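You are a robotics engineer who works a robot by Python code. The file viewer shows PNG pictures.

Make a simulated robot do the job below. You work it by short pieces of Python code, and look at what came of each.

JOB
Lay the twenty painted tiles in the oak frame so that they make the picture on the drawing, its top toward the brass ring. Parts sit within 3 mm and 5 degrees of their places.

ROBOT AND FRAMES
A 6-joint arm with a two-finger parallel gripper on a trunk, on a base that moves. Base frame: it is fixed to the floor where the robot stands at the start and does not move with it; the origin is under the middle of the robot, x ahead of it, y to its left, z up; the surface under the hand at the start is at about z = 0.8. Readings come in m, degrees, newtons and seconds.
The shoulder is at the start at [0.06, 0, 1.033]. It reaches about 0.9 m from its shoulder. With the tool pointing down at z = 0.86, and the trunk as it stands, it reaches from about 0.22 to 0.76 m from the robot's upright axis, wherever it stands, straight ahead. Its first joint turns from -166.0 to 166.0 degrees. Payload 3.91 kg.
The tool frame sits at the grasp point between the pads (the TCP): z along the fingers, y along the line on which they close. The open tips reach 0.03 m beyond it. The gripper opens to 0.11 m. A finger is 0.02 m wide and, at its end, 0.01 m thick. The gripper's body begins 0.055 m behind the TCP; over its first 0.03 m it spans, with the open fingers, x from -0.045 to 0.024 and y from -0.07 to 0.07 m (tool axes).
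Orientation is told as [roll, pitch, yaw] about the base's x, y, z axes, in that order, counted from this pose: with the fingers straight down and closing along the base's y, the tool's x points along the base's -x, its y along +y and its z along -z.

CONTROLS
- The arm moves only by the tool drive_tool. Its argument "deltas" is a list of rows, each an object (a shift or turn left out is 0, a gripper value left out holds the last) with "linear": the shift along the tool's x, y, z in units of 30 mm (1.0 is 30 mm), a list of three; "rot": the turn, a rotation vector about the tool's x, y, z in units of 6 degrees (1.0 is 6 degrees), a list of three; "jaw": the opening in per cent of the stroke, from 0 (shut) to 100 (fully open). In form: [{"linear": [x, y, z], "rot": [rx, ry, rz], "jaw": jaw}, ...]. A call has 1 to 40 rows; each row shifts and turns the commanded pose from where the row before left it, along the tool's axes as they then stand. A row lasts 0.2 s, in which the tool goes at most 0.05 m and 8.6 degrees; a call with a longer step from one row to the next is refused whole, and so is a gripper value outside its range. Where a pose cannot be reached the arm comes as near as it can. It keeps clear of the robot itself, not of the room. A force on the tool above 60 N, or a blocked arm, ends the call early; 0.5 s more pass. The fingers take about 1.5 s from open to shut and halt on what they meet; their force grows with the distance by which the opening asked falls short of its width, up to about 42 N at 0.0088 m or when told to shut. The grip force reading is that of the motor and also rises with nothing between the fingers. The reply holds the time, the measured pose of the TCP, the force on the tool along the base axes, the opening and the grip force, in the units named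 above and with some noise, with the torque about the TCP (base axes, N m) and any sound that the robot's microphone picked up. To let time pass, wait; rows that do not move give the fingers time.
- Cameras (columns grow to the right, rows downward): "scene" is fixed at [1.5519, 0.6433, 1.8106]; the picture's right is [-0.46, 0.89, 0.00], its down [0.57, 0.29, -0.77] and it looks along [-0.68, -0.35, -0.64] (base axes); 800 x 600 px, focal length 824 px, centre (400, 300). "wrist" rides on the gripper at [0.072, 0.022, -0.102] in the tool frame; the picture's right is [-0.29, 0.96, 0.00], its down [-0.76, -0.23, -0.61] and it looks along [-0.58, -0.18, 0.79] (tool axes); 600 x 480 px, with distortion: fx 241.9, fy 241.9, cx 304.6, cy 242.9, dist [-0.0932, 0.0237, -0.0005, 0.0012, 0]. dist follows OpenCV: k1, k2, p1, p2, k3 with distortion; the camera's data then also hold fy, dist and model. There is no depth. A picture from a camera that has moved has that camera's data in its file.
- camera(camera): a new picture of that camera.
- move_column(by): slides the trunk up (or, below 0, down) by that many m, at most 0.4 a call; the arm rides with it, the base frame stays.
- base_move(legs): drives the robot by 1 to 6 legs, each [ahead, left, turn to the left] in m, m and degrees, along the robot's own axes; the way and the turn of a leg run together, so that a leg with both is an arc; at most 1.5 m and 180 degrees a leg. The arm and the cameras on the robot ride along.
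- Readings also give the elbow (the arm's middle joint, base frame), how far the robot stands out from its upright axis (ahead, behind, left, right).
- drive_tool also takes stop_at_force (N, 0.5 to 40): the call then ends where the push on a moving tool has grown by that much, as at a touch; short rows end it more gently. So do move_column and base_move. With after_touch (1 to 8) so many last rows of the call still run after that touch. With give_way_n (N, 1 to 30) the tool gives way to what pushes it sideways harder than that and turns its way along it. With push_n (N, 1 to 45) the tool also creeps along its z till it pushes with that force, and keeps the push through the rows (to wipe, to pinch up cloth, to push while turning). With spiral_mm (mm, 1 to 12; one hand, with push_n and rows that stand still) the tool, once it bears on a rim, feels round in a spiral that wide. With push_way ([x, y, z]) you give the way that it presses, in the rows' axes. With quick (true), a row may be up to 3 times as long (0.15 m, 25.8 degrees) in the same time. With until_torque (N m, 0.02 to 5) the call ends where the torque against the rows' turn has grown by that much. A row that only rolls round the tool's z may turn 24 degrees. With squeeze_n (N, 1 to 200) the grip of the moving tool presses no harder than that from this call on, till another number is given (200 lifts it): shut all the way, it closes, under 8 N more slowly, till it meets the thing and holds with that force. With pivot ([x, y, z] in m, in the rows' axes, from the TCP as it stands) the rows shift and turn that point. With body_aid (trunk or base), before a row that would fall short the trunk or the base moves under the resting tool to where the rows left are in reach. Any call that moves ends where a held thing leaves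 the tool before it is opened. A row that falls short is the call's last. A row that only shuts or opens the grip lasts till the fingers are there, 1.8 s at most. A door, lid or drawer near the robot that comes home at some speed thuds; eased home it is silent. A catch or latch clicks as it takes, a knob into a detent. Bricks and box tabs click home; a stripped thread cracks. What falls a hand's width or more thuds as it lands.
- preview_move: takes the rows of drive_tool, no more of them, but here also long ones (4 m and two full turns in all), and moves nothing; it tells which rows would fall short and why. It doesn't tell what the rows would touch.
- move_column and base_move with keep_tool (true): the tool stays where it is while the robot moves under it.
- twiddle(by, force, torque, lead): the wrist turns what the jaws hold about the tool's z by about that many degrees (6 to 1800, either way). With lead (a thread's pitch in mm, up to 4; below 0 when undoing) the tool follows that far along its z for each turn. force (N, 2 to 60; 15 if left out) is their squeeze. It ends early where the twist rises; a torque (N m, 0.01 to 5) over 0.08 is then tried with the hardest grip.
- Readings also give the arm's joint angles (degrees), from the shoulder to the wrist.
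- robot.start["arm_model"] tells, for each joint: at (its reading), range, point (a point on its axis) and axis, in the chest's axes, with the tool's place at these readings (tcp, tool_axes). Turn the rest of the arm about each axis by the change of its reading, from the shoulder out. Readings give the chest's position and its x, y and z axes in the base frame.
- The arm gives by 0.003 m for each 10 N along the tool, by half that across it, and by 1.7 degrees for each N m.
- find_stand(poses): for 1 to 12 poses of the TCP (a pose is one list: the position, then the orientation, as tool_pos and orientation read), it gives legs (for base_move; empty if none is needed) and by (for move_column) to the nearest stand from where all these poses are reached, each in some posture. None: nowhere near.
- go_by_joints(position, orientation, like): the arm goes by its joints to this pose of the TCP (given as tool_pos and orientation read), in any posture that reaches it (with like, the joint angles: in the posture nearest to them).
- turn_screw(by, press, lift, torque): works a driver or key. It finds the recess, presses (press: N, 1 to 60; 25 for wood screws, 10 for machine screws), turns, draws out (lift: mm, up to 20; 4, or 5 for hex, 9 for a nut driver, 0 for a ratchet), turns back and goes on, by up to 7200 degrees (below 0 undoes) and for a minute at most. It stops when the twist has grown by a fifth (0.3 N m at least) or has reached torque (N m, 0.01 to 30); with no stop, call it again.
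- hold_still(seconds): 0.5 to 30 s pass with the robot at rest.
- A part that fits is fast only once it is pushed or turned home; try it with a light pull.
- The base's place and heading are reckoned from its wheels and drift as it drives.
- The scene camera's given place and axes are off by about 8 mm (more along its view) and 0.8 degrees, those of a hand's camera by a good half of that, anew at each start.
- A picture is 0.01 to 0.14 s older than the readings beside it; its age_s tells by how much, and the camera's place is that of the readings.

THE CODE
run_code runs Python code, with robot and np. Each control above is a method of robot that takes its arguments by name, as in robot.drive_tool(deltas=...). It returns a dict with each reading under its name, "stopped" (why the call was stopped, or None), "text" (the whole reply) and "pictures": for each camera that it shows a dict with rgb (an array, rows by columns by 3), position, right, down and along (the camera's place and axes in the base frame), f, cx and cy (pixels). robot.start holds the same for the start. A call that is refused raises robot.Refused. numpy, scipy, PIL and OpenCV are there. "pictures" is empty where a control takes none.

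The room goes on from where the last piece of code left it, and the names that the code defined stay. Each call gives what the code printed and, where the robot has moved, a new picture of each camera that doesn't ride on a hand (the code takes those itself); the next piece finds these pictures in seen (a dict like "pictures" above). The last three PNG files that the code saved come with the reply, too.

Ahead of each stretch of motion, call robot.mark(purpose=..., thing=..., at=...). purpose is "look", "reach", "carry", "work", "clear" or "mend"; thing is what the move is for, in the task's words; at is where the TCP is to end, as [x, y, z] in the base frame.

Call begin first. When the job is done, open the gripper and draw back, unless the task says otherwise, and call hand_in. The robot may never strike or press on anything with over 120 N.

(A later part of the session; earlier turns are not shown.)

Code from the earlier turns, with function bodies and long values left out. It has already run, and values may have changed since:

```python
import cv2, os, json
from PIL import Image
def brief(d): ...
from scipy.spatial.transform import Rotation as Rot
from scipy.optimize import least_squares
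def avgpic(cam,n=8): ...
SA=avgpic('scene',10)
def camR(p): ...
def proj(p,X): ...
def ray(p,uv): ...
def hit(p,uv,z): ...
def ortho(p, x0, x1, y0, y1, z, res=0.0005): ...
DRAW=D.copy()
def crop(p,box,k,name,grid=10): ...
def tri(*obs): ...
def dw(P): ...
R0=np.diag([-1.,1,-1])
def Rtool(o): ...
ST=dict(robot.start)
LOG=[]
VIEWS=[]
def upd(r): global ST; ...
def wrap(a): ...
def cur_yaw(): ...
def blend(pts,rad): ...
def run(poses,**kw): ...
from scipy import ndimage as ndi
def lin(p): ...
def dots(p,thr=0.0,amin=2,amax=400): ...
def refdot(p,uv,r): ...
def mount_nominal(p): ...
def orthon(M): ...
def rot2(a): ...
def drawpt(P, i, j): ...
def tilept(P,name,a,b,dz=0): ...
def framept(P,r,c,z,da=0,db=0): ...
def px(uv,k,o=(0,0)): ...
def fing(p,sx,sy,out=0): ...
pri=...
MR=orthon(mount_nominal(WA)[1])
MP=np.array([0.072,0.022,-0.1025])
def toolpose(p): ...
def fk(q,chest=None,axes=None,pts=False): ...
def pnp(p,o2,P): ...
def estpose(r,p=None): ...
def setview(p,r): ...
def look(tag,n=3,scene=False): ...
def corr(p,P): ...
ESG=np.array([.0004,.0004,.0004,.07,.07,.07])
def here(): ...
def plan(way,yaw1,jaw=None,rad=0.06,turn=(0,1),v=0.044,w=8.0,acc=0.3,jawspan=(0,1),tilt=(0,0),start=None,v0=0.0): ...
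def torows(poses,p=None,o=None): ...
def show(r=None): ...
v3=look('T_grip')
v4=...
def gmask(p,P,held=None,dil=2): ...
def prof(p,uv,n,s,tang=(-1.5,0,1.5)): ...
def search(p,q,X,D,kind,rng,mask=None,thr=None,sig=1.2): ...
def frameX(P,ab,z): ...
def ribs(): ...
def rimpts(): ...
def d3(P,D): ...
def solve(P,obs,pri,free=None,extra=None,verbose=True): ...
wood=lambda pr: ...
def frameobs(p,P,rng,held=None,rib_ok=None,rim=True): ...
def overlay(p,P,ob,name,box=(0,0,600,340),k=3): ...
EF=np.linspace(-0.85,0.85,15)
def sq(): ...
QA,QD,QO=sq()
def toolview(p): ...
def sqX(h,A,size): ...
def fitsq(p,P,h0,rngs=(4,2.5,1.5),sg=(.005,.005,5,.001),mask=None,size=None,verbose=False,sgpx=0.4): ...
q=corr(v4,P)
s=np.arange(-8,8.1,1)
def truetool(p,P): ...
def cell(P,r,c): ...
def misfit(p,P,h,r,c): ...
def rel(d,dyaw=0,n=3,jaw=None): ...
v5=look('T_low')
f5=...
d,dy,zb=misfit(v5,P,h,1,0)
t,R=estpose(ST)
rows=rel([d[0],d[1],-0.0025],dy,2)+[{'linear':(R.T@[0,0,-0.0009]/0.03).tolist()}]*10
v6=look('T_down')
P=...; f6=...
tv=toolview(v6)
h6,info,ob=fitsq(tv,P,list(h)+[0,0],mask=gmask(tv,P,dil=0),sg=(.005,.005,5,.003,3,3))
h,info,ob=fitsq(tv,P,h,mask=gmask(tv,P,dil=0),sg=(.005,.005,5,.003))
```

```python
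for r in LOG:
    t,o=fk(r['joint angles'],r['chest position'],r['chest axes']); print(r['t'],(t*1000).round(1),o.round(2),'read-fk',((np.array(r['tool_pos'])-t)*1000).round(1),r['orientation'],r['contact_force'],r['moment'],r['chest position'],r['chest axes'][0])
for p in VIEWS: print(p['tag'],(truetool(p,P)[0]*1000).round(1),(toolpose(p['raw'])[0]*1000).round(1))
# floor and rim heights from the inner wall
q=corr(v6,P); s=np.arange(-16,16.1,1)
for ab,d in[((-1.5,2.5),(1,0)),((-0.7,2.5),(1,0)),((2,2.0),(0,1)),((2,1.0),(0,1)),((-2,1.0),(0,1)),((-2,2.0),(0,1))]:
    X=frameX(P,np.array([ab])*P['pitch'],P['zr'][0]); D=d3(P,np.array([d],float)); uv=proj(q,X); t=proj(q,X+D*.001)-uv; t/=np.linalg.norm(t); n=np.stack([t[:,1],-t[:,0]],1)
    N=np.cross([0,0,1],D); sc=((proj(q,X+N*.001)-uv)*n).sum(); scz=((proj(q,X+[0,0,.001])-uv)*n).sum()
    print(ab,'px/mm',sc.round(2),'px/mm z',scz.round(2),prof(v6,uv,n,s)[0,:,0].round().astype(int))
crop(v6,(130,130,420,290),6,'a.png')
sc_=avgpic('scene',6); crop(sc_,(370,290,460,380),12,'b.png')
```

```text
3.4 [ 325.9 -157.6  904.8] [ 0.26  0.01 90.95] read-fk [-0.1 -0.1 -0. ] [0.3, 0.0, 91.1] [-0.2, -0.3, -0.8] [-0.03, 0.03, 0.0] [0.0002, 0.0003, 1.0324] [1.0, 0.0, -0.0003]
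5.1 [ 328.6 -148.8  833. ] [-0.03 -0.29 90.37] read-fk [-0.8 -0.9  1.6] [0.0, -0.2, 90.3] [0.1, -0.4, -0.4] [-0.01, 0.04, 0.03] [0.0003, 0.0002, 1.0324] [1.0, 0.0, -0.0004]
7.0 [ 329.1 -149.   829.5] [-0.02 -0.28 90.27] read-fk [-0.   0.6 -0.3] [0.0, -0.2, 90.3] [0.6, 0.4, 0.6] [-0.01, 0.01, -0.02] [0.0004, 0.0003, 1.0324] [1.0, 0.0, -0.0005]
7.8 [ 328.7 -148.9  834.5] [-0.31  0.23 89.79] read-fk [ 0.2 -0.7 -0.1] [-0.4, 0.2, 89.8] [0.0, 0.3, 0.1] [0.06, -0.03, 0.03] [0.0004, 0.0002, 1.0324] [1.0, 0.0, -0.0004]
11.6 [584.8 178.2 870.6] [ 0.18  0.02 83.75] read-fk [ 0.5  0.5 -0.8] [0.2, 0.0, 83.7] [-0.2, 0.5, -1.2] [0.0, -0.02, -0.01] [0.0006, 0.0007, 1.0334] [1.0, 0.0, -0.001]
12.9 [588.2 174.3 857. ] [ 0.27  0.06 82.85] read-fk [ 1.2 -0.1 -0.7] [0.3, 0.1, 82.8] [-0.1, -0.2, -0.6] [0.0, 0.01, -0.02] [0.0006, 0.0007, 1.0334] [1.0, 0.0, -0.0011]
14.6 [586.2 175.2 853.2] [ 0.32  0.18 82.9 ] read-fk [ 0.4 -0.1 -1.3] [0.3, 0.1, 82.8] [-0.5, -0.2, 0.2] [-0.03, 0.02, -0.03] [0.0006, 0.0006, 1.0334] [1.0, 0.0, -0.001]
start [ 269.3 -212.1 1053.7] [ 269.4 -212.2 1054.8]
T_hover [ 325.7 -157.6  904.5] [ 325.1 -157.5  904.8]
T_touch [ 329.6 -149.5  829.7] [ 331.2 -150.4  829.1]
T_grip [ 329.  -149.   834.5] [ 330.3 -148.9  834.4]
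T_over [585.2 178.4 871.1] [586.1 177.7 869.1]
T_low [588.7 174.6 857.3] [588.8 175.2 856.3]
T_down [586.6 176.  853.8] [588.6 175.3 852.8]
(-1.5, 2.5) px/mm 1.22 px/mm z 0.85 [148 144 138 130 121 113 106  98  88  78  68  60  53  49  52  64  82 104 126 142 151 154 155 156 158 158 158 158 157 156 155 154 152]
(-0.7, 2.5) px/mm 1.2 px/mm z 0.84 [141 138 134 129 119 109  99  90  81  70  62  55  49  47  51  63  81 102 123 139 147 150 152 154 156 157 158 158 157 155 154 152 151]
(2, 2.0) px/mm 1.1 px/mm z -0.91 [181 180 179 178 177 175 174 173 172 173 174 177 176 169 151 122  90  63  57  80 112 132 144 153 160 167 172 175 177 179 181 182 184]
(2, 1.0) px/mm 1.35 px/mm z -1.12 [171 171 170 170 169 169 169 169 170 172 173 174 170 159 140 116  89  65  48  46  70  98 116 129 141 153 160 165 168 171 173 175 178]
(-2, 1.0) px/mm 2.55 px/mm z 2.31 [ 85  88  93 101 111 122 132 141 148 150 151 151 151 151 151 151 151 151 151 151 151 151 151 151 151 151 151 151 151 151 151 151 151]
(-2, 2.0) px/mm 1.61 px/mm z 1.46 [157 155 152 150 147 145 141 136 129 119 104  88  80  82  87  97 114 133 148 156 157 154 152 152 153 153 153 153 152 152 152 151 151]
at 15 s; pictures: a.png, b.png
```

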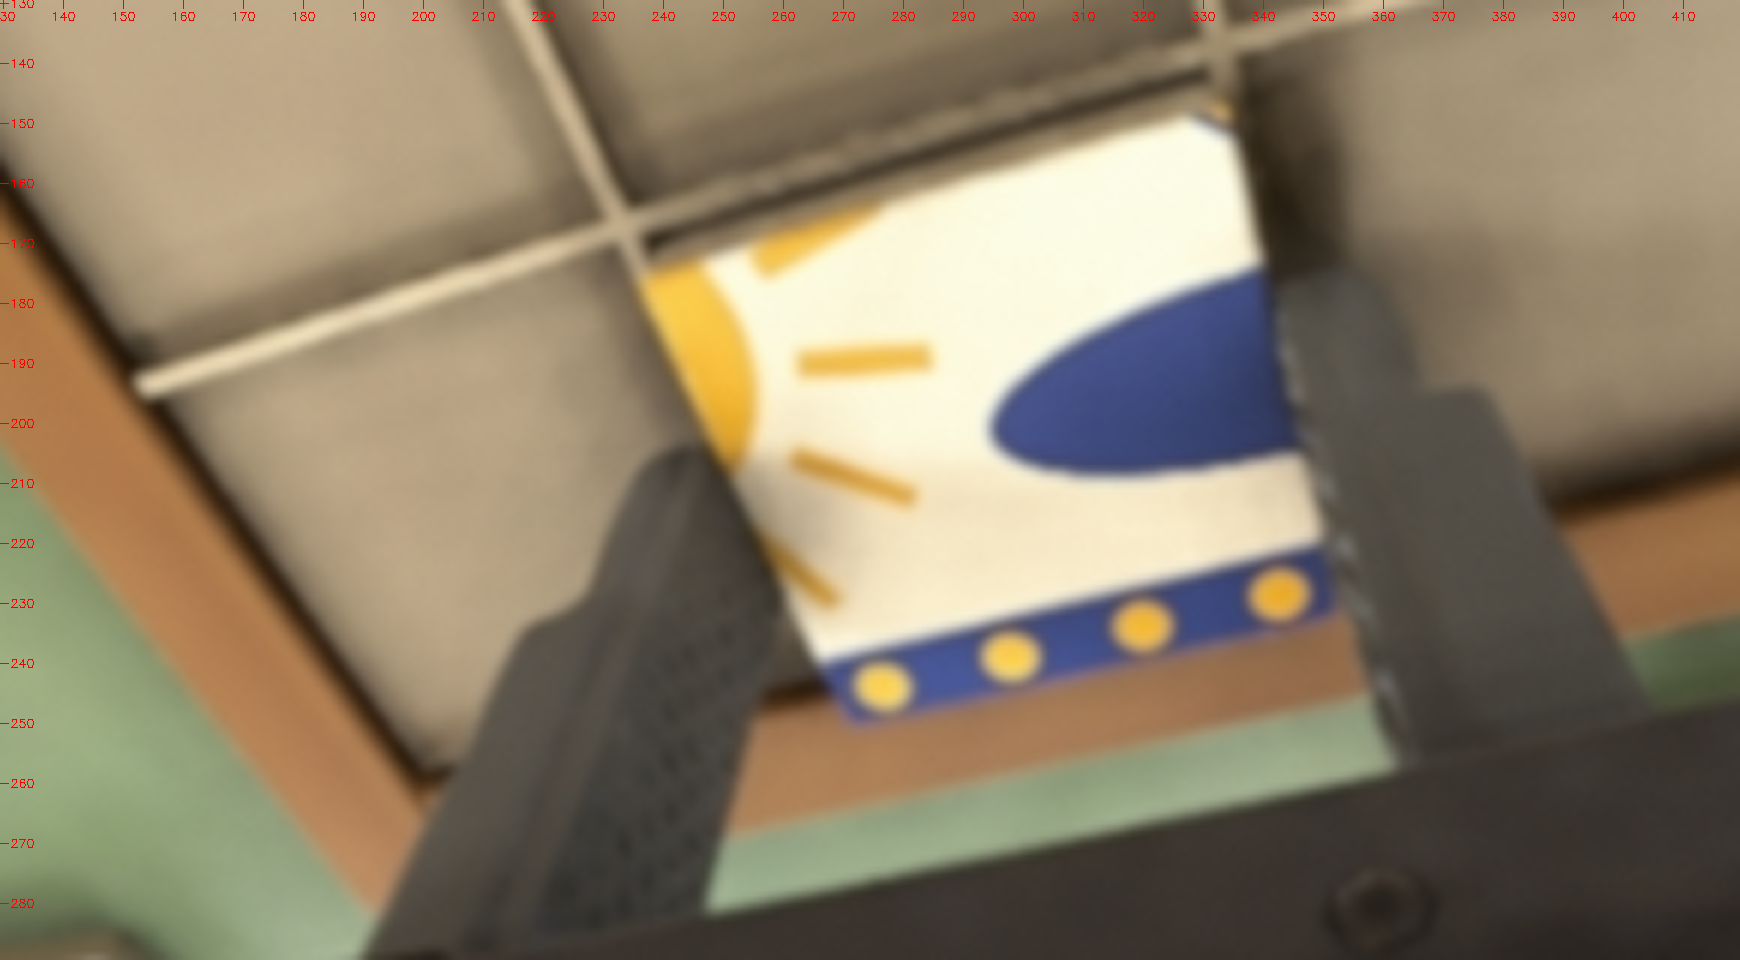

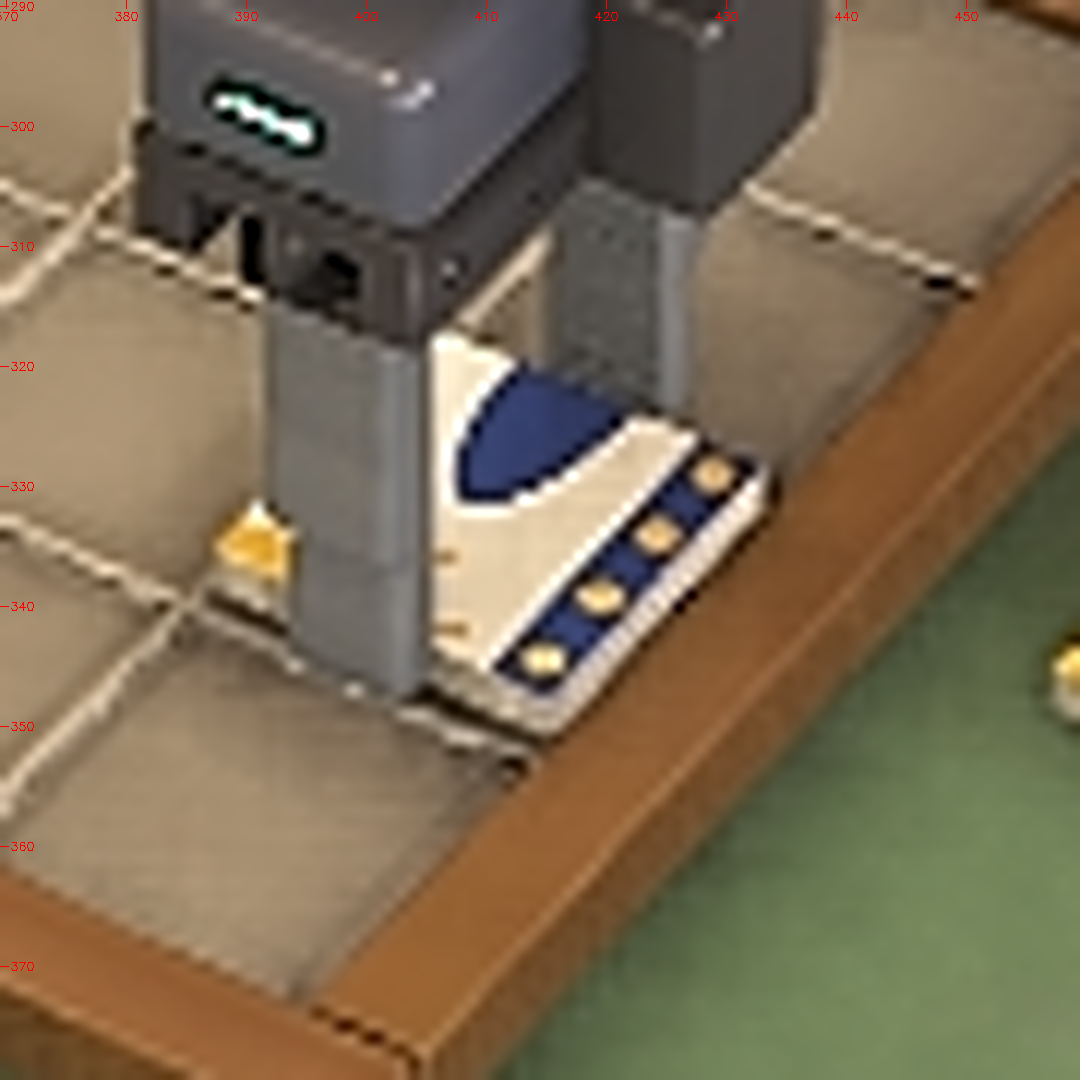

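```python
d,dy,zb=misfit(v6,P,h,1,0)
t,R=estpose(ST)
rows=[{'linear':(R.T@[d[0]*0.45,d[1]*0.45,0]/0.03).tolist()}]*2+[{'linear':(R.T@[0,0,-0.0008]/0.03).tolist()}]*9
r=upd(robot.drive_tool(deltas=rows,stop_at_force=3)); show()
def fitview(p,held=(0,0),rib_ok=None,verbose=0):
    global P
    k='e_'+p['tag']; P[k]=np.zeros(6); pri[k]=(0,ESG*[3,3,3,1.5,1.5,1.5])
    for rng in(5,2.5):
        f=frameobs(p,P,rng,held,rib_ok,rim=False); P=solve(P,f,pri,free=[k],verbose=verbose if rng<3 else 0)
    return f
v7=look('T_down2'); f7=fitview(v7,verbose=2)
tv=toolview(v7); h6,info,ob=fitsq(tv,P,list(h)+[0,0],mask=gmask(tv,P,dil=0),sg=(.005,.005,5,.003,3,3)); print(h6.round(4),info)
h,info,ob=fitsq(tv,P,h,mask=gmask(tv,P,dil=0),sg=(.005,.005,5,.003)); print(h.round(4),info)
print(misfit(v7,P,h,1,0),truetool(v7,P)[0])
crop(v7,(130,130,420,290),6,'a.png')
sc_=avgpic('scene',6); crop(sc_,(370,290,460,380),12,'b.png')
```

```text
STOPPED stopped in row 11: the force on the tool changed by as much as was asked; the commanded pose now lies on the row's line, as far along as the tool got
t 17.4 pos [0.587  0.1755 0.8496] ori [ 0.05  0.15 82.84] F [-1.3, -0.6, 0.0] w 0.0572 gf 14.6 q [-18.4, 56.4, 0.0, 65.8, -0.1, 57.8, -64.4]
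rms 0.57 med 0.3 50
e_T_down2 [-0.0002 -0.      0.0005 -0.0119  0.0223 -0.0123] +- [0.0001 0.0001 0.0002 0.0997 0.0913 0.0376]
[-0.0001 -0.0004 -0.9122 -0.0276 -0.2308 -2.8123] [(9, 0.05), (4, -0.03), (14, -0.01), (7, -0.09)]
[-0.0003 -0.0004 -0.1289 -0.0271] [(10, 0.24), (4, -0.31), (14, 0.07), (7, -0.37)]
(array([ 0.0000701 , -0.00009436]), np.float64(0.23785897891865204), np.float64(0.8147638499272231)) [0.5870772  0.17549635 0.84982512]
at 17 s; pictures: scene, a.png, b.png
```

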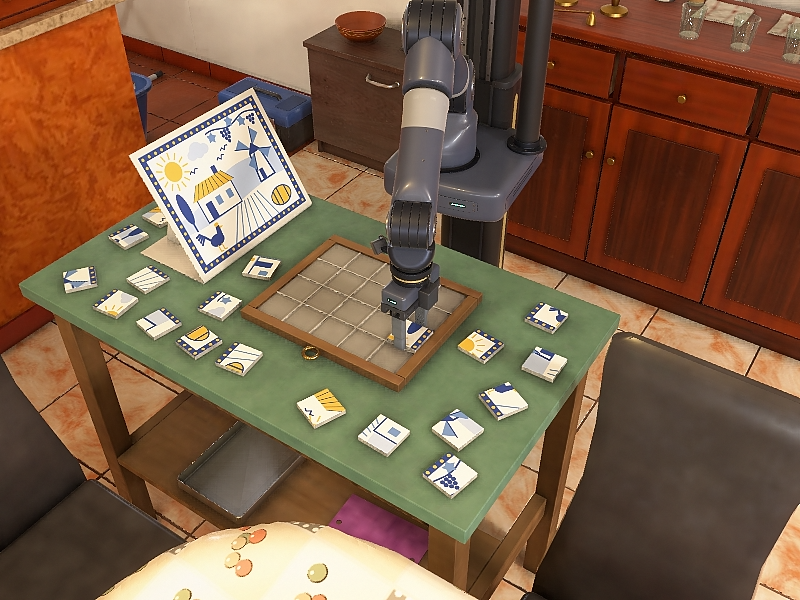

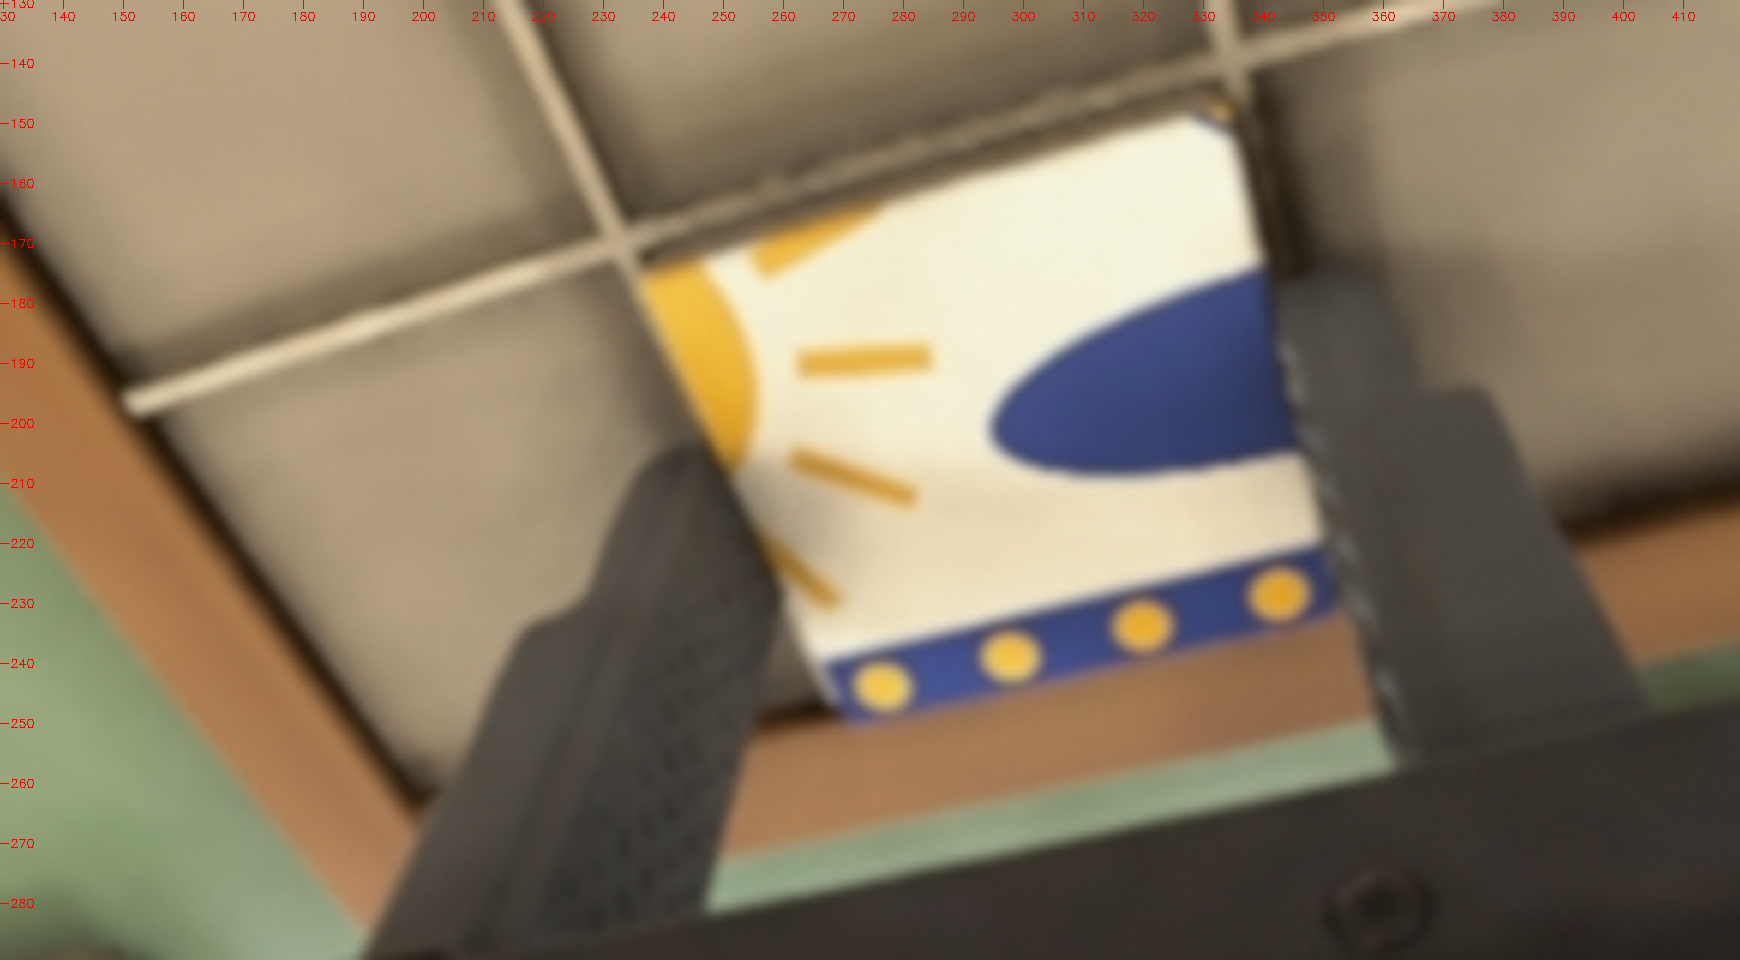

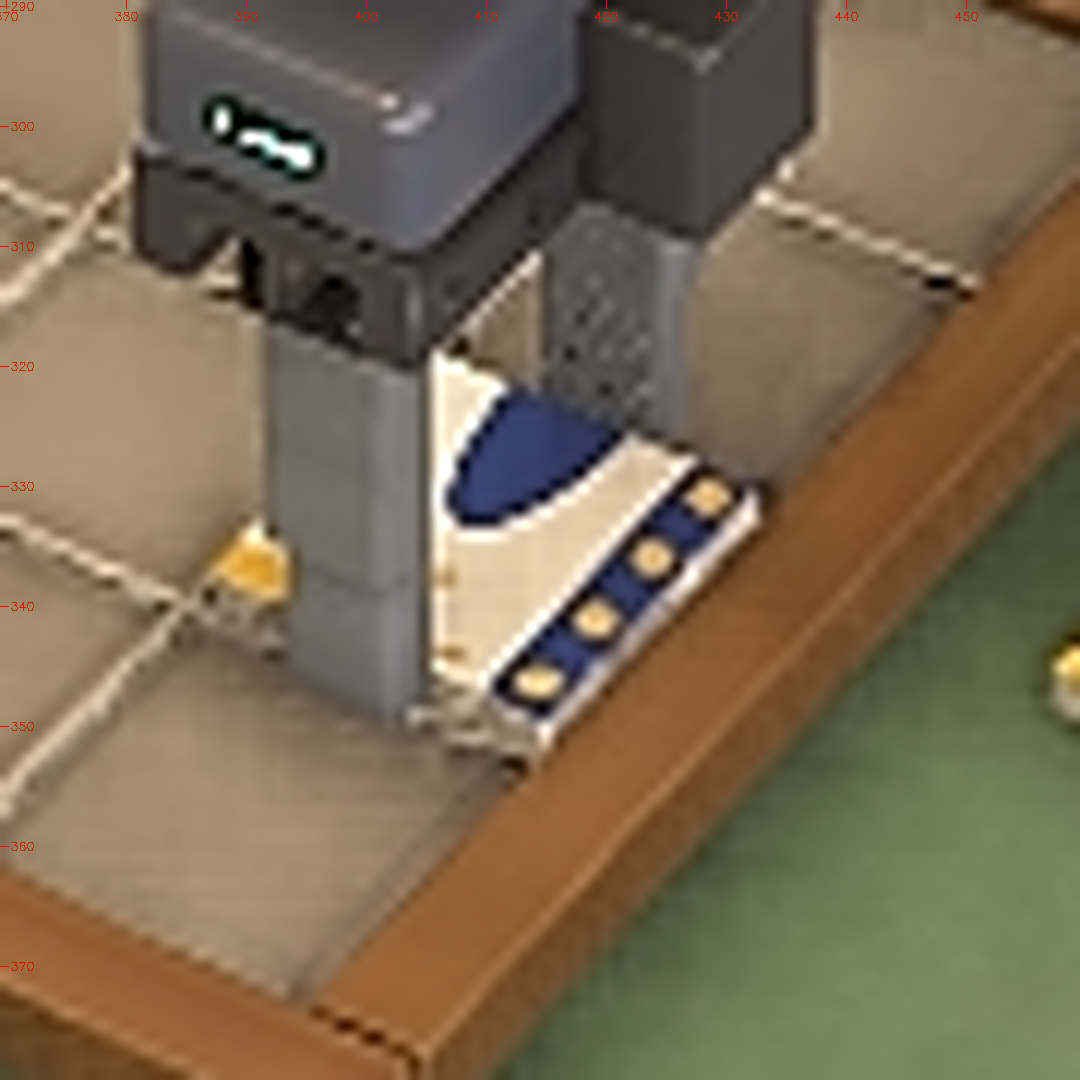

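```python
def T4(t,R): M=np.eye(4); M[:3,:3]=R; M[:3,3]=t; return M
def To(t,o): return T4(t,Rtool(o))
def ori(R): return Rot.from_matrix(R@R0).as_euler('xyz',degrees=True)
def cmp(C,r):
    t,o=fk(r['joint angles'],r['chest position'],r['chest axes']); print('cmd',(C[:3,3]*1000).round(1),ori(C[:3,:3]).round(2),' fk-cmd',((t-C[:3,3])*1000).round(1),(o-ori(C[:3,:3])).round(2))
C=To([0.2692,-0.2123,1.0544],[0,0,0]); inv=np.linalg.inv
C=C@inv(To(robot.start['tool_pos'],[0,0,0]))@To([0.326,-0.158,0.905],[0,0,91]); cmp(C,LOG[0])
C=C@inv(To(LOG[0]['tool_pos'],LOG[0]['orientation']))@To([0.329,-0.1491,0.833],[0,0,90.2]); cmp(C,LOG[1])
C=C@T4([0,0,0.0036],np.eye(3)); cmp(C,LOG[2])
C=C@inv(T4(*estpose(LOG[2])))@To([0.3293,-0.1486,0.834],[0,0,90.1]); cmp(C,LOG[3])
C=C@inv(T4(*estpose(LOG[3])))@To([0.58614582,0.17852507,0.872],[0,0,83.5]); cmp(C,LOG[4])
def step(C,r,d,dy):
    R=estpose(r)[1]; return C@T4(R.T@d,Rot.from_rotvec([0,0,-np.radians(dy)]).as_matrix())
C=step(C,LOG[4],[0.00202,-0.00365,-0.01457],-0.818); cmp(C,LOG[5])
C=step(C,LOG[5],[-0.00135,0.00042,-0.004],0.118); cmp(C,LOG[6])
C=step(C,LOG[6],[0.00072,-0.00072,-0.004],0); cmp(C,LOG[7])
```

```text
cmd [ 325.8 -157.9  905.1] [ 0.  0. 91.]  fk-cmd [ 0.1  0.3 -0.3] [ 0.26  0.01 -0.05]
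cmd [ 329.4 -149.3  833.3] [-0.3 -0.  90.1]  fk-cmd [-0.8  0.5 -0.3] [ 0.27 -0.29  0.27]
cmd [ 329.4 -149.3  829.7] [-0.3 -0.  90.1]  fk-cmd [-0.3  0.3 -0.3] [ 0.28 -0.28  0.17]
cmd [ 329.6 -149.   834.3] [-0.29  0.25 89.92]  fk-cmd [-0.9  0.1  0.2] [-0.02 -0.02 -0.13]
cmd [586.3 179.1 871.4] [ 0.04  0.04 83.63]  fk-cmd [-1.5 -0.9 -0.8] [ 0.13 -0.02  0.13]
cmd [588.3 175.5 856.9] [ 0.04  0.04 82.81]  fk-cmd [-0.1 -1.2  0.1] [0.23 0.03 0.04]
cmd [587.  175.9 852.9] [ 0.04  0.04 82.93]  fk-cmd [-0.8 -0.7  0.4] [ 0.28  0.14 -0.02]
cmd [587.7 175.2 848.9] [ 0.04  0.04 82.93]  fk-cmd [-0.7  0.1  0.9] [-0.02  0.09 -0.07]
at 17 s; pictures: none, as the robot has not moved
```

```python
def ik(C,q0,chest,axes):
    idx=[0,1,3,4,5,6]
    def f(x):
        q=np.zeros(7); q[idx]=x; t,o=fk(q,chest,axes)
        return np.r_[(t-C[:3,3])*1000,Rot.from_matrix(Rtool(o)@C[:3,:3].T).as_rotvec(degrees=True)*3]
    r=least_squares(f,np.array(q0)[idx]); q=np.zeros(7); q[idx]=r.x; return q,np.abs(r.fun).max()
Cs=[To([.3258,-.1579,.9051],[0,0,91]),To([.3294,-.1493,.8333],[-.3,0,90.1]),To([.3294,-.1493,.8297],[-.3,0,90.1]),To([.3296,-.149,.8343],[-.29,.25,89.92]),To([.5863,.1791,.8714],[.04,.04,83.63]),To([.5883,.1755,.8569],[.04,.04,82.81]),To([.587,.1759,.8529],[.04,.04,82.93]),To([.5877,.1752,.8489],[.04,.04,82.93])]
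prev=np.array(robot.start['joint angles'])
for Ci,r in zip(Cs,LOG):
    q,_=ik(Ci,r['joint angles'],np.r_[0,0.0003,r['chest position'][2]],np.eye(3)); print('dq',(q-prev).round(1),'err',(np.array(r['joint angles'])-q).round(2)); prev=q
# tiles in the scene picture
TILES=dict(A=((330,57),(0,3)),B=((542,97),(2,2)),C=((738,100),(1,1)),D=((378,200),(1,3)),E=((305,352),(3,1)),F=((254,542),(2,3)),G=((448,527),(0,0)),H=((318,740),(3,0)),I=((1055,160),(3,3)),J=((1203,165),(3,4)),K=((1363,175),(2,4)),L=((1545,188),(0,1)),M=((1735,228),(1,4)),N=((1248,330),(0,2)),O=((1538,328),(3,2)),P=((1755,487),(2,0)),Q=((1740,630),(1,2)),S=((1242,545),(2,1)),T=((1198,880),(1,0)))
SC=corr(SA,P); G_=np.linspace(-1,1,29); GA,GB=np.meshgrid(-G_,-G_,indexing='ij')
DB=cv2.GaussianBlur(DRAW.astype(np.float32),(0,0),1.5)
def templ(r,c,f=0.9):
    k=f*100*58/61.5; return cv2.remap(DB,(150+200*c-GB*k).astype(np.float32),(150+200*r-GA*k).astype(np.float32),cv2.INTER_LINEAR)
def patch(q,x,y,yaw,z,f=0.9):
    ab=np.stack([GA,GB],-1)@rot2(yaw).T*0.029*f; uv=proj(q,np.dstack([ab+[x,y],np.full(GA.shape,z)])).astype(np.float32)
    return cv2.remap(q['rgb'].astype(np.float32),uv[...,0],uv[...,1],cv2.INTER_LINEAR)
def ncc(a,b):
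    a=a-a.mean((0,1)); b=b-b.mean((0,1)); return (a*b).sum()/np.sqrt((a*a).sum()*(b*b).sum())
from scipy.optimize import minimize
ZT=0.808; POS={}
for k,((cx,cy),(r,c)) in TILES.items():
    X=hit(SC,proj(SA,np.array([0.85-cy*.0006,0.55-cx*.0006,0.808])),ZT); tp=templ(r,c)
    best=max((ncc(patch(SC,X[0]+dx,X[1]+dy,a,ZT),tp),X[0]+dx,X[1]+dy,a) for a in range(-180,180,6) for dx in(-.003,0,.003) for dy in(-.003,0,.003))
    s=minimize(lambda x:-ncc(patch(SC,x[0]/1000,x[1]/1000,x[2],ZT),tp),[best[1]*1000,best[2]*1000,best[3]],method='Powell')
    POS[k]=np.array([s.x[0]/1000,s.x[1]/1000,wrap(s.x[2])]); pt=patch(SC,*POS[k],ZT)
    alt=max((ncc(np.rot90(pt,m),templ(rr,cc)),rr,cc,m) for rr in range(4) for cc in range(5) for m in range(4) if (rr,cc,m)!=(r,c,0))
    print(k,(r,c),POS[k].round(4),round(-s.fun,2),'next best',np.round(alt,2))
mos=np.zeros((4*145,5*145,3),np.uint8)
for k,(_,(r,c)) in TILES.items(): mos[r*145:r*145+145,c*145:c*145+145]=cv2.resize(np.clip(patch(SC,*POS[k],ZT,1.03),0,255).astype(np.uint8),(145,145),interpolation=cv2.INTER_CUBIC)
Image.fromarray(mos).save('m.png')
```

```text
dq [-14.7  18.8   0.   10.5  -0.  -29.3 -76.2] err [-0.14  0.09  0.   -0.09 -0.19  0.2   0.33]
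dq [ -1.6  12.2   0.    2.1   0.3 -14.5   2.2] err [ 0.08  0.03  0.   -0.01  0.29  0.34 -0.61]
dq [ 0.   0.7  0.   0.   0.  -0.7 -0. ] err [ 0.08  0.06  0.   -0.12  0.28  0.42 -0.5 ]
dq [-0.2 -0.9  0.   0.1 -0.5  0.7  0.8] err [ 0.1  -0.16  0.    0.23  0.08 -0.09 -0.04]
dq [-47.7  20.6   0.  -53.4   0.2  33.2  53.8] err [ 0.09 -0.27  0.    0.54  0.13 -0.23 -0.27]
dq [ 0.4  1.5  0.   0.   0.  -1.5  0.4] err [ 0.17 -0.14  0.    0.09  0.13  0.19 -0.27]
dq [-0.1  0.2  0.   0.3 -0.  -0.6 -0. ] err [ 0.05 -0.18  0.    0.15  0.03  0.28 -0.04]
dq [ 0.1  0.4  0.  -0.1 -0.  -0.4 -0.1] err [-0.04 -0.33  0.    0.32 -0.07 -0.05  0.15]
A (0, 3) [   0.8196    0.3534 -108.2945] 0.96 next best [0.53 1.   0.   1.  ]
B (2, 2) [ 0.7964  0.2303 79.4697] 0.96 next best [0.18 2.   3.   3.  ]
C (1, 1) [  0.7899   0.1138 -29.5273] 0.92 next best [0.32 1.   2.   3.  ]
D (1, 3) [  0.7351   0.3277 -19.0618] 0.97 next best [0.31 3.   1.   2.  ]
E (3, 1) [  0.647    0.3709 144.2963] 0.98 next best [0.58 3.   2.   0.  ]
F (2, 3) [  0.5343   0.4031 -96.7109] 0.94 next best [0.25 2.   4.   0.  ]
G (0, 0) [ 0.542   0.2885 75.2829] 0.98 next best [0.65 3.   0.   1.  ]
H (3, 0) [  0.4206   0.3676 169.2192] 0.97 next best [0.64 0.   0.   3.  ]
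I (3, 3) [ 0.7557 -0.0712 88.712 ] 0.95 next best [0.6 0.  1.  2. ]
J (3, 4) [  0.7515  -0.1558 163.3273] 0.95 next best [0.53 0.   0.   2.  ]
K (2, 4) [   0.7399   -0.2526 -108.0308] 0.97 next best [0.57 3.   2.   3.  ]
L (0, 1) [  0.7334  -0.361  -92.4869] 0.97 next best [0.73 0.   2.   0.  ]
M (1, 4) [   0.706    -0.4707 -131.9867] 0.96 next best [0.53 3.   0.   3.  ]
N (0, 2) [  0.653   -0.1836 -94.3466] 0.97 next best [0.73 0.   1.   0.  ]
O (3, 2) [  0.6489  -0.3551 -13.7733] 0.94 next best [0.74 0.   1.   2.  ]
P (2, 0) [  0.5571  -0.4817 164.1268] 0.95 next best [0.57 0.   2.   3.  ]
Q (1, 2) [ 0.4655 -0.4702 82.866 ] 0.37 next best [0.43 1.   3.   2.  ]
S (2, 1) [  0.5238  -0.1775 100.7325] 0.96 next best [0.2 2.  0.  2. ]
T (1, 0) [ 0.3289 -0.1495 -0.014 ] 0.97 next best [0.52 0.   3.   3.  ]
at 17 s; pictures: m.png
```

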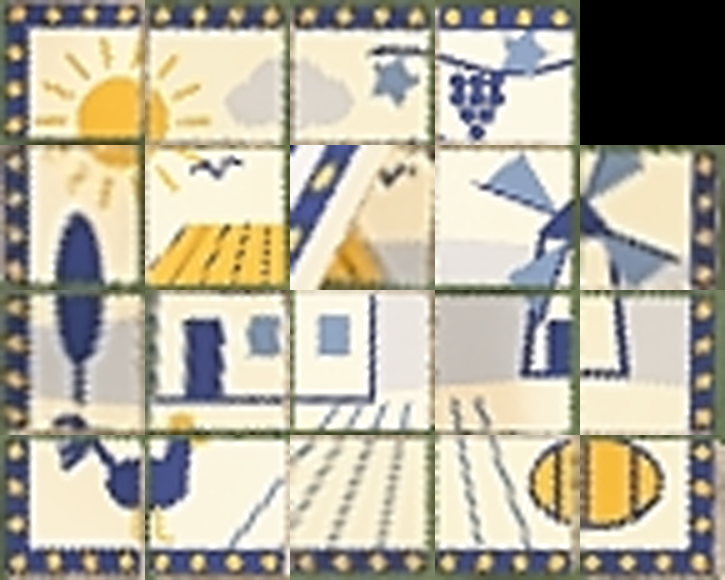

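```python
NAME=dict(A='tile with the big grapes',B='tile with the right house wall',C='tile with the left roof and bird',D='tile with the left windmill sails',E='tile with the rooster body',F='tile with the windmill door',G='sun corner tile',H='rooster tail corner tile',I='tile with field and barrel',J='barrel corner tile',K='tile with the right windmill base',L='tile with sun and cloud',M='tile with the right windmill sails',N='tile with cloud and leaf',O='field tile',P='tile with the tree trunk',Q='tile with the chimney',R='grape corner tile',S='tile with the house door',T='tile with the tree top and sun')
CELL={k:x[1] for k,x in TILES.items()}; CELL['R']=(0,4)
CMD=To([.5877,.1752,.8495],[.04,.04,82.93]); PLACED={}
def apply(C,rows):
    for row in rows: C=C@T4(np.array(row.get('linear',[0,0,0]))*0.03,Rot.from_rotvec(np.radians(np.array(row.get('rot',[0,0,0]))*6.)).as_matrix())
    return C
def cmdstart():
    o=ori(CMD[:3,:3]); y=cur_yaw(); return CMD[:3,3].copy(),y+wrap(o[2]-y),o[:2]
def drive(poses,**kw):
    global CMD
    rows=torows(poses,CMD[:3,3].copy(),ori(CMD[:3,:3])); zoff=estpose(ST)[0][2]-CMD[2,3]
    while rows:
        part=rows[:40]; rows=rows[40:]; r=robot.drive_tool(deltas=part,**kw)
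        if r['stopped']:
            import re
            m=re.search(r'row (\d+)',r['stopped']); n=int(m.group(1)) if m else len(part)
            CMD=apply(CMD,part[:n]); CMD[2,3]=estpose(r)[0][2]-np.clip(zoff,-.0005,.0005); r['stopped']=r['stopped'][:60]; upd(r); break
        CMD=apply(CMD,part); upd(r)
    LOG[-1]['CMD']=CMD.copy()
    return r
def still(j): return (CMD[:3,3].copy(),ori(CMD[:3,:3]),j)
def go(way,yaw,pre=(),**kw):
    ps=plan(way,yaw,start=cmdstart(),**kw); return list(pre)+ps
def lastslow(ps,end,n=(0.004,0.0012)):
    return ps
ZG=0.8341; ZUP=0.888; nview=0
def tag(s):
    global nview
    nview+=1; return f'{s}{nview}'
def gripcheck(k,name='a.png'):
    """tile between the open fingers, in the tool's frame"""
    p=look(tag(k+'g')); tv=toolview(p); B=p['R']@R0
    x=B.T@(np.r_[POS[k][:2],ZT]-p['t']); a=(POS[k][2]-p['ori'][2]+45)%90-45
    h,info,ob=fitsq(tv,P,[x[0],x[1],a,x[2]-0.0005],rngs=(7,3.5,2),mask=gmask(tv,P,dil=1),sg=(.005,.005,5,.002))
    q=corr(tv,P); pt=patch(q,h[0],h[1],h[2],h[3]); sc=[ncc(np.rot90(pt,-m),templ(*CELL[k])) for m in range(4)]
    up=wrap(p['ori'][2]+h[2]+90*int(np.argmax(sc)))
    print(k,'in tool mm',(h[[0,1,3]]*1000).round(1),'deg',h[2].round(2),info,'match',np.round(sc,2),'up',round(up,1),'expected',POS[k][2].round(1))
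    if name: overlay(tv,P,ob,name,(0,0,600,340),2)
    return p,h,up
def reach(k,yaw,release=True,z=None,via=(),jaw=70,**kw):
    g=np.r_[POS[k][:2],ZG if z is None else z]; c=CMD[:3,3]
    if release:
        robot.mark(purpose='clear',thing=NAME[release] if isinstance(release,str) else 'tile',at=c.tolist())
        drive([still(61)])
    robot.mark(purpose='reach',thing=NAME[k],at=g.tolist())
    ps=go([[c[0],c[1],ZUP],*via,[g[0],g[1],ZUP],g+[0,0,0.003]],yaw,jaw=jaw,jawspan=(0.15,1),rad=0.035,turn=(0.1,0.82),**kw)
    ps.append((g,ps[-1][1],jaw)); drive(ps); show()
PLACED['T']=1
reach('G',POS['G'][2],release='T')
pg,hg,up=gripcheck('G')
sc_=avgpic('scene',6); crop(sc_,(340,270,520,400),7,'b.png')
```

```text
t 20.2 pos [0.54   0.2893 0.8333] ori [-0.04  0.24 75.48] F [0.0, -0.8, -0.4] w 0.0774 gf 0.1 q [-31.1, 58.7, 0.0, 64.5, -0.2, 56.9, -44.3]
G in tool mm [  1.8  -2.1 -26.6] deg -0.33 [(11, 0.26), (10, -0.11), (15, 0.03), (15, -0.1)] match [ 0.93  0.28 -0.05  0.27] up 75.1 expected 75.3
at 20 s; pictures: scene, a.png, b.png
```

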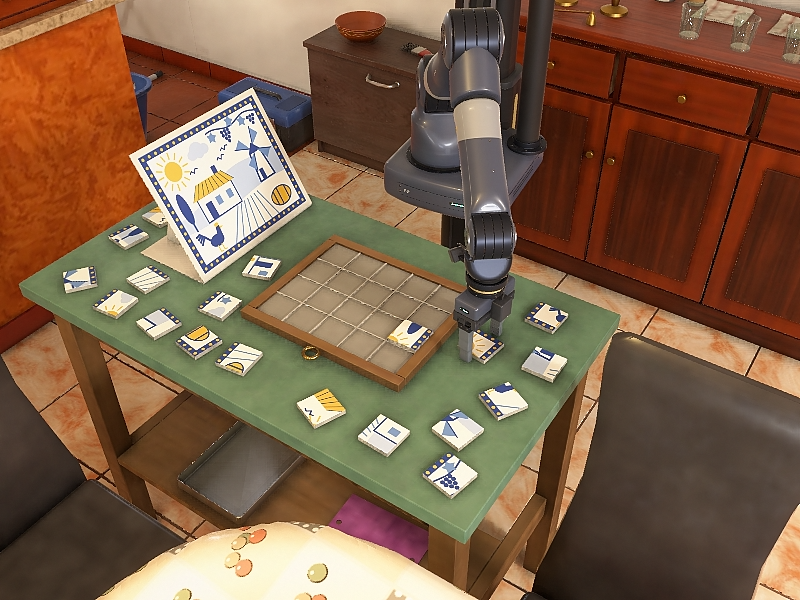

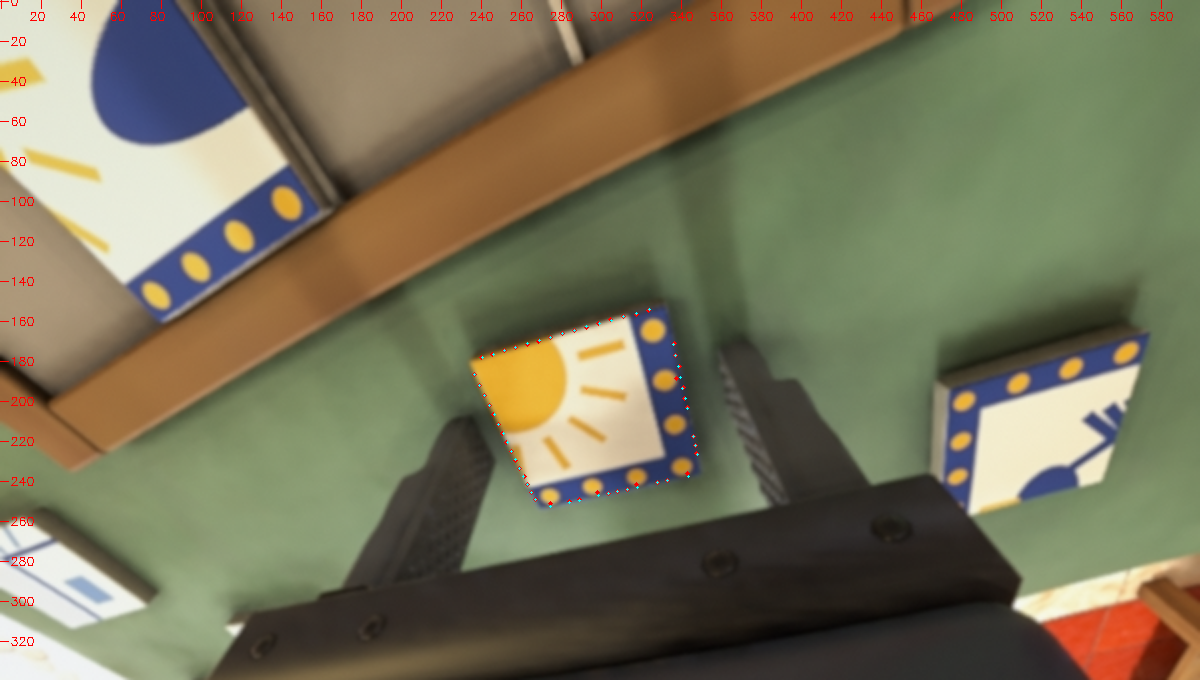

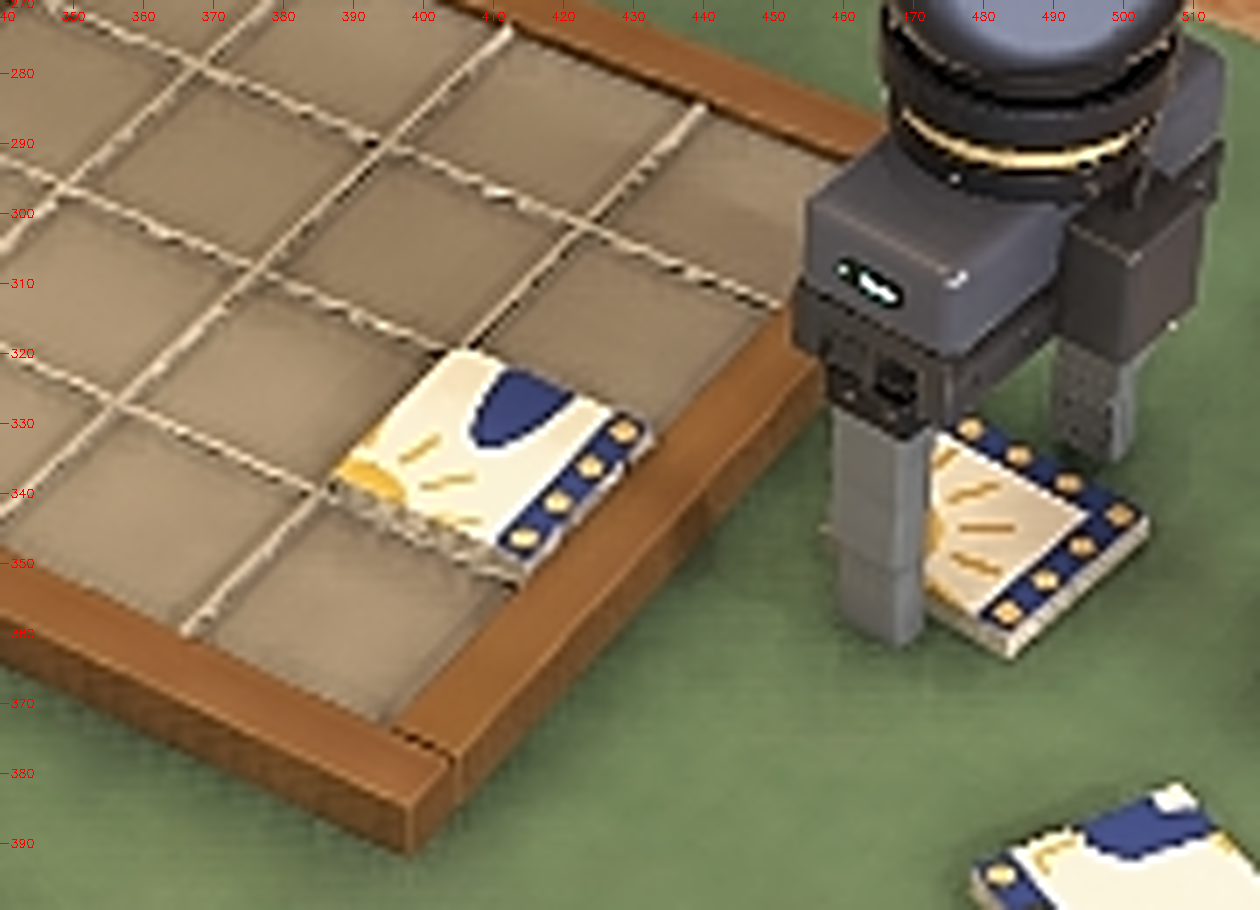

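```python
def tilemodel(k):
    r,c=CELL[k]; A=[];D=[];S=[];dots_=[]
    for s,(o,b) in enumerate([((1,0),r==0),((0,1),c==0),((-1,0),r==3),((0,-1),c==4)]):
        o=np.array(o,float); d=np.array([o[1],-o[0]])
        for f in([-.6,-.55,-.5,-.45,-.08,-.03,.03,.08,.45,.5,.55,.6] if b else EF): A.append(o+d*f); D.append(d); S.append(s)
        if b:
            for f in(-3,-1,1,3):
                x=o*0.8385+d*f*0.2666
                corner=(abs(x[0])>.7 and r==(0 if x[0]>0 else 3)) and (abs(x[1])>.7 and c==(0 if x[1]>0 else 4))
                if not corner: dots_.append(x)
    return np.array(A),np.array(D),np.array(S),np.array(dots_).reshape(-1,2)
TM={k:tilemodel(k) for k in CELL}
def finddots(p,q,X,mask,rng):
    im=p['rgb'].astype(np.float32); y=im[...,0]-0.8*im[...,2]; idx=[];U=[]
    for j,x in enumerate(X):
        if (x-q['position'])@q['along']<0.04: continue
        c=(x-q['position'])@camR(q).T
        if np.hypot(c[0],c[1])>1.6*c[2]: continue
        uv=proj(q,x); J=np.stack([proj(q,x+[.001,0,0])-uv,proj(q,x+[0,.001,0])-uv],1)
        g=np.linspace(-4.4,4.4,23); gx,gy=np.meshgrid(g,g); inside=gx**2+gy**2<=4.4**2; off=np.stack([gx[inside],gy[inside]],1)
        u=uv.copy(); ok=True
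        for it in range(4):
            pts=u+off@J.T; ip=np.round(pts).astype(int)
            if ip.min()<1 or ip[:,0].max()>im.shape[1]-2 or ip[:,1].max()>im.shape[0]-2 or (mask is not None and mask[ip[:,1],ip[:,0]].mean()>0.03): ok=False; break
            val=ndi.map_coordinates(y,[pts[:,1],pts[:,0]],order=1); lo,hi=np.percentile(val,[8,95])
            if hi-lo<45: ok=False; break
            w=np.clip((val-lo)/(hi-lo)-0.5,0,0.3); u=(pts*w[:,None]).sum(0)/w.sum()
        if ok and np.linalg.norm(u-uv)<rng+1: idx.append(j); U.append(u)
    return np.array(idx,int),np.array(U).reshape(-1,2)
def tileobs(p,q,k,h,rng,mask):
    A,D,S,Dt=TM[k]
    i,uv,n=search(p,q,sqX(h,A,0.058),np.c_[D@rot2(h[2]).T,np.zeros(len(D))],'edge',rng,mask)
    j,ud=finddots(p,q,sqX(h,Dt,0.058),mask,rng) if len(Dt) else (np.zeros(0,int),np.zeros((0,2)))
    return i,uv,n,j,ud
def fittile(p,P,k,h0,rngs=(4,2.5,1.5),sg=(.005,.005,5,.002),mask=None):
    A,D,S,Dt=TM[k]; h=np.array(h0,float); q=corr(p,P); sg=np.array(sg)
    for rng in rngs:
        i,uv,n,j,ud=tileobs(p,q,k,h,rng,mask)
        f=lambda h:np.r_[((proj(q,sqX(h,A[i],0.058))-uv)*n).sum(1)/0.4,(proj(q,sqX(h,Dt[j],0.058))-ud).ravel()/0.25,(h-h0)/sg]
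        r=least_squares(f,h,loss='cauchy',f_scale=1.5,x_scale=sg); h=r.x
    e=r.fun[:len(i)]*0.4; side=S[i]
    info=[(int((side==s).sum()),round(float(np.median(e[side==s])),2) if (side==s).any() else None) for s in range(4)]+[('dots',len(j),round(float(np.abs(r.fun[len(i):len(i)+2*len(j)]).mean()*.25),2) if len(j) else 0)]
    return h,info,[(p,lambda P,h=h,i=i:sqX(h,A[i],0.058),uv,0.4,n),(p,lambda P,h=h,j=j:sqX(h,Dt[j],0.058),ud,0.25)]
def gripcheck(k,name='a.png',pos=None):
    p=look(tag(k+'g')); tv=toolview(p); B=p['R']@R0; pos=POS[k] if pos is None else pos
    x=B.T@(np.r_[pos[:2],ZT]-p['t']); a=wrap(pos[2]-p['ori'][2])
    h,info,ob=fittile(tv,P,k,[x[0],x[1],a,x[2]-0.0005],rngs=(7,3.5,2),mask=gmask(tv,P,dil=1))
    q=corr(tv,P); pt=patch(q,h[0],h[1],h[2],h[3]); sc=[ncc(np.rot90(pt,m),templ(*CELL[k])) for m in range(4)]
    print(k,'in tool mm',(h[[0,1,3]]*1000).round(1),'deg',h[2].round(2),info,'match',np.round(sc,2))
    if name: overlay(tv,P,ob,name,(0,0,600,340),2)
    return p,h,sc
pg,hg,sc=gripcheck('G')
ZSEAT=0.8225  # top of a seated tile
BIAS=np.array([-0.0005,-0.0002,0.0])
def aim(P,k):
    r,c=CELL[k]; off=np.array([(r==3)*1.-(r==0),(c==4)*1.-(c==0)])*0.0002
    return cell(P,r,c)+rot2(P['fr'][2])@off
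def carry(k,hg,hover,via=(),zup=None,turn=(0.12,0.85),**kw):
    zup=zup or ZUP; c=CMD[:3,3].copy(); y0=cmdstart()[1]; a=90*np.round(hg[2]/90)
    pre=[]; dz=float(np.clip(-0.0270-hg[3],-.003,.003)); hz=hg[3]
    robot.mark(purpose='reach',thing=NAME[k],at=c.tolist())
    if abs(dz)>0.0007: c[2]-=dz; hz=-0.027; pre=[(c,ori(CMD[:3,:3]),None)]
    drive(pre+[(c,ori(CMD[:3,:3]),49)])
    if not 0.055<ST['width']<0.0595: show(); raise RuntimeError('grip')
    y1=P['fr'][2]-a; y1=y1+360*np.round((y0-y1)/360) if 'yaw1' not in kw else kw.pop('yaw1')
    h=np.array([hg[0],-0.0002,a,hz]); e=np.r_[aim(P,k)-rot2(y1)@h[:2],ZSEAT+hover-hz]-BIAS
    robot.mark(purpose='carry',thing=NAME[k],at=[e[0],e[1],ZSEAT-hz])
    ps=go([[c[0],c[1],zup],*via,[e[0],e[1],zup+0.004],e+[0,0,0.003]],y1,rad=0.035,turn=turn,**kw)
    ps+=[(e+[0,0,0.001],ps[-1][1],None),(e,ps[-1][1],None)]
    drive(ps); show(); return h
hh=carry('G',hg,0.0075)
pl=look(tag('Gl')); crop(pl,(0,0,600,340),3,'a.png',20)
```

```text
G in tool mm [  1.8  -2.1 -26.5] deg -0.41 [(12, 0.19), (12, 0.04), (15, -0.02), (15, -0.11), ('dots', 6, 0.17)] match [ 0.93  0.27 -0.05  0.28]
t 25.0 pos [0.6451 0.1681 0.8567] ori [ 0.07 -0.17 -7.  ] F [-0.1, 0.4, -0.5] w 0.0572 gf 16.3 q [-16.0, 63.1, 0.0, 50.5, 0.0, 66.1, 23.0]
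at 25 s; pictures: scene, a.png
```

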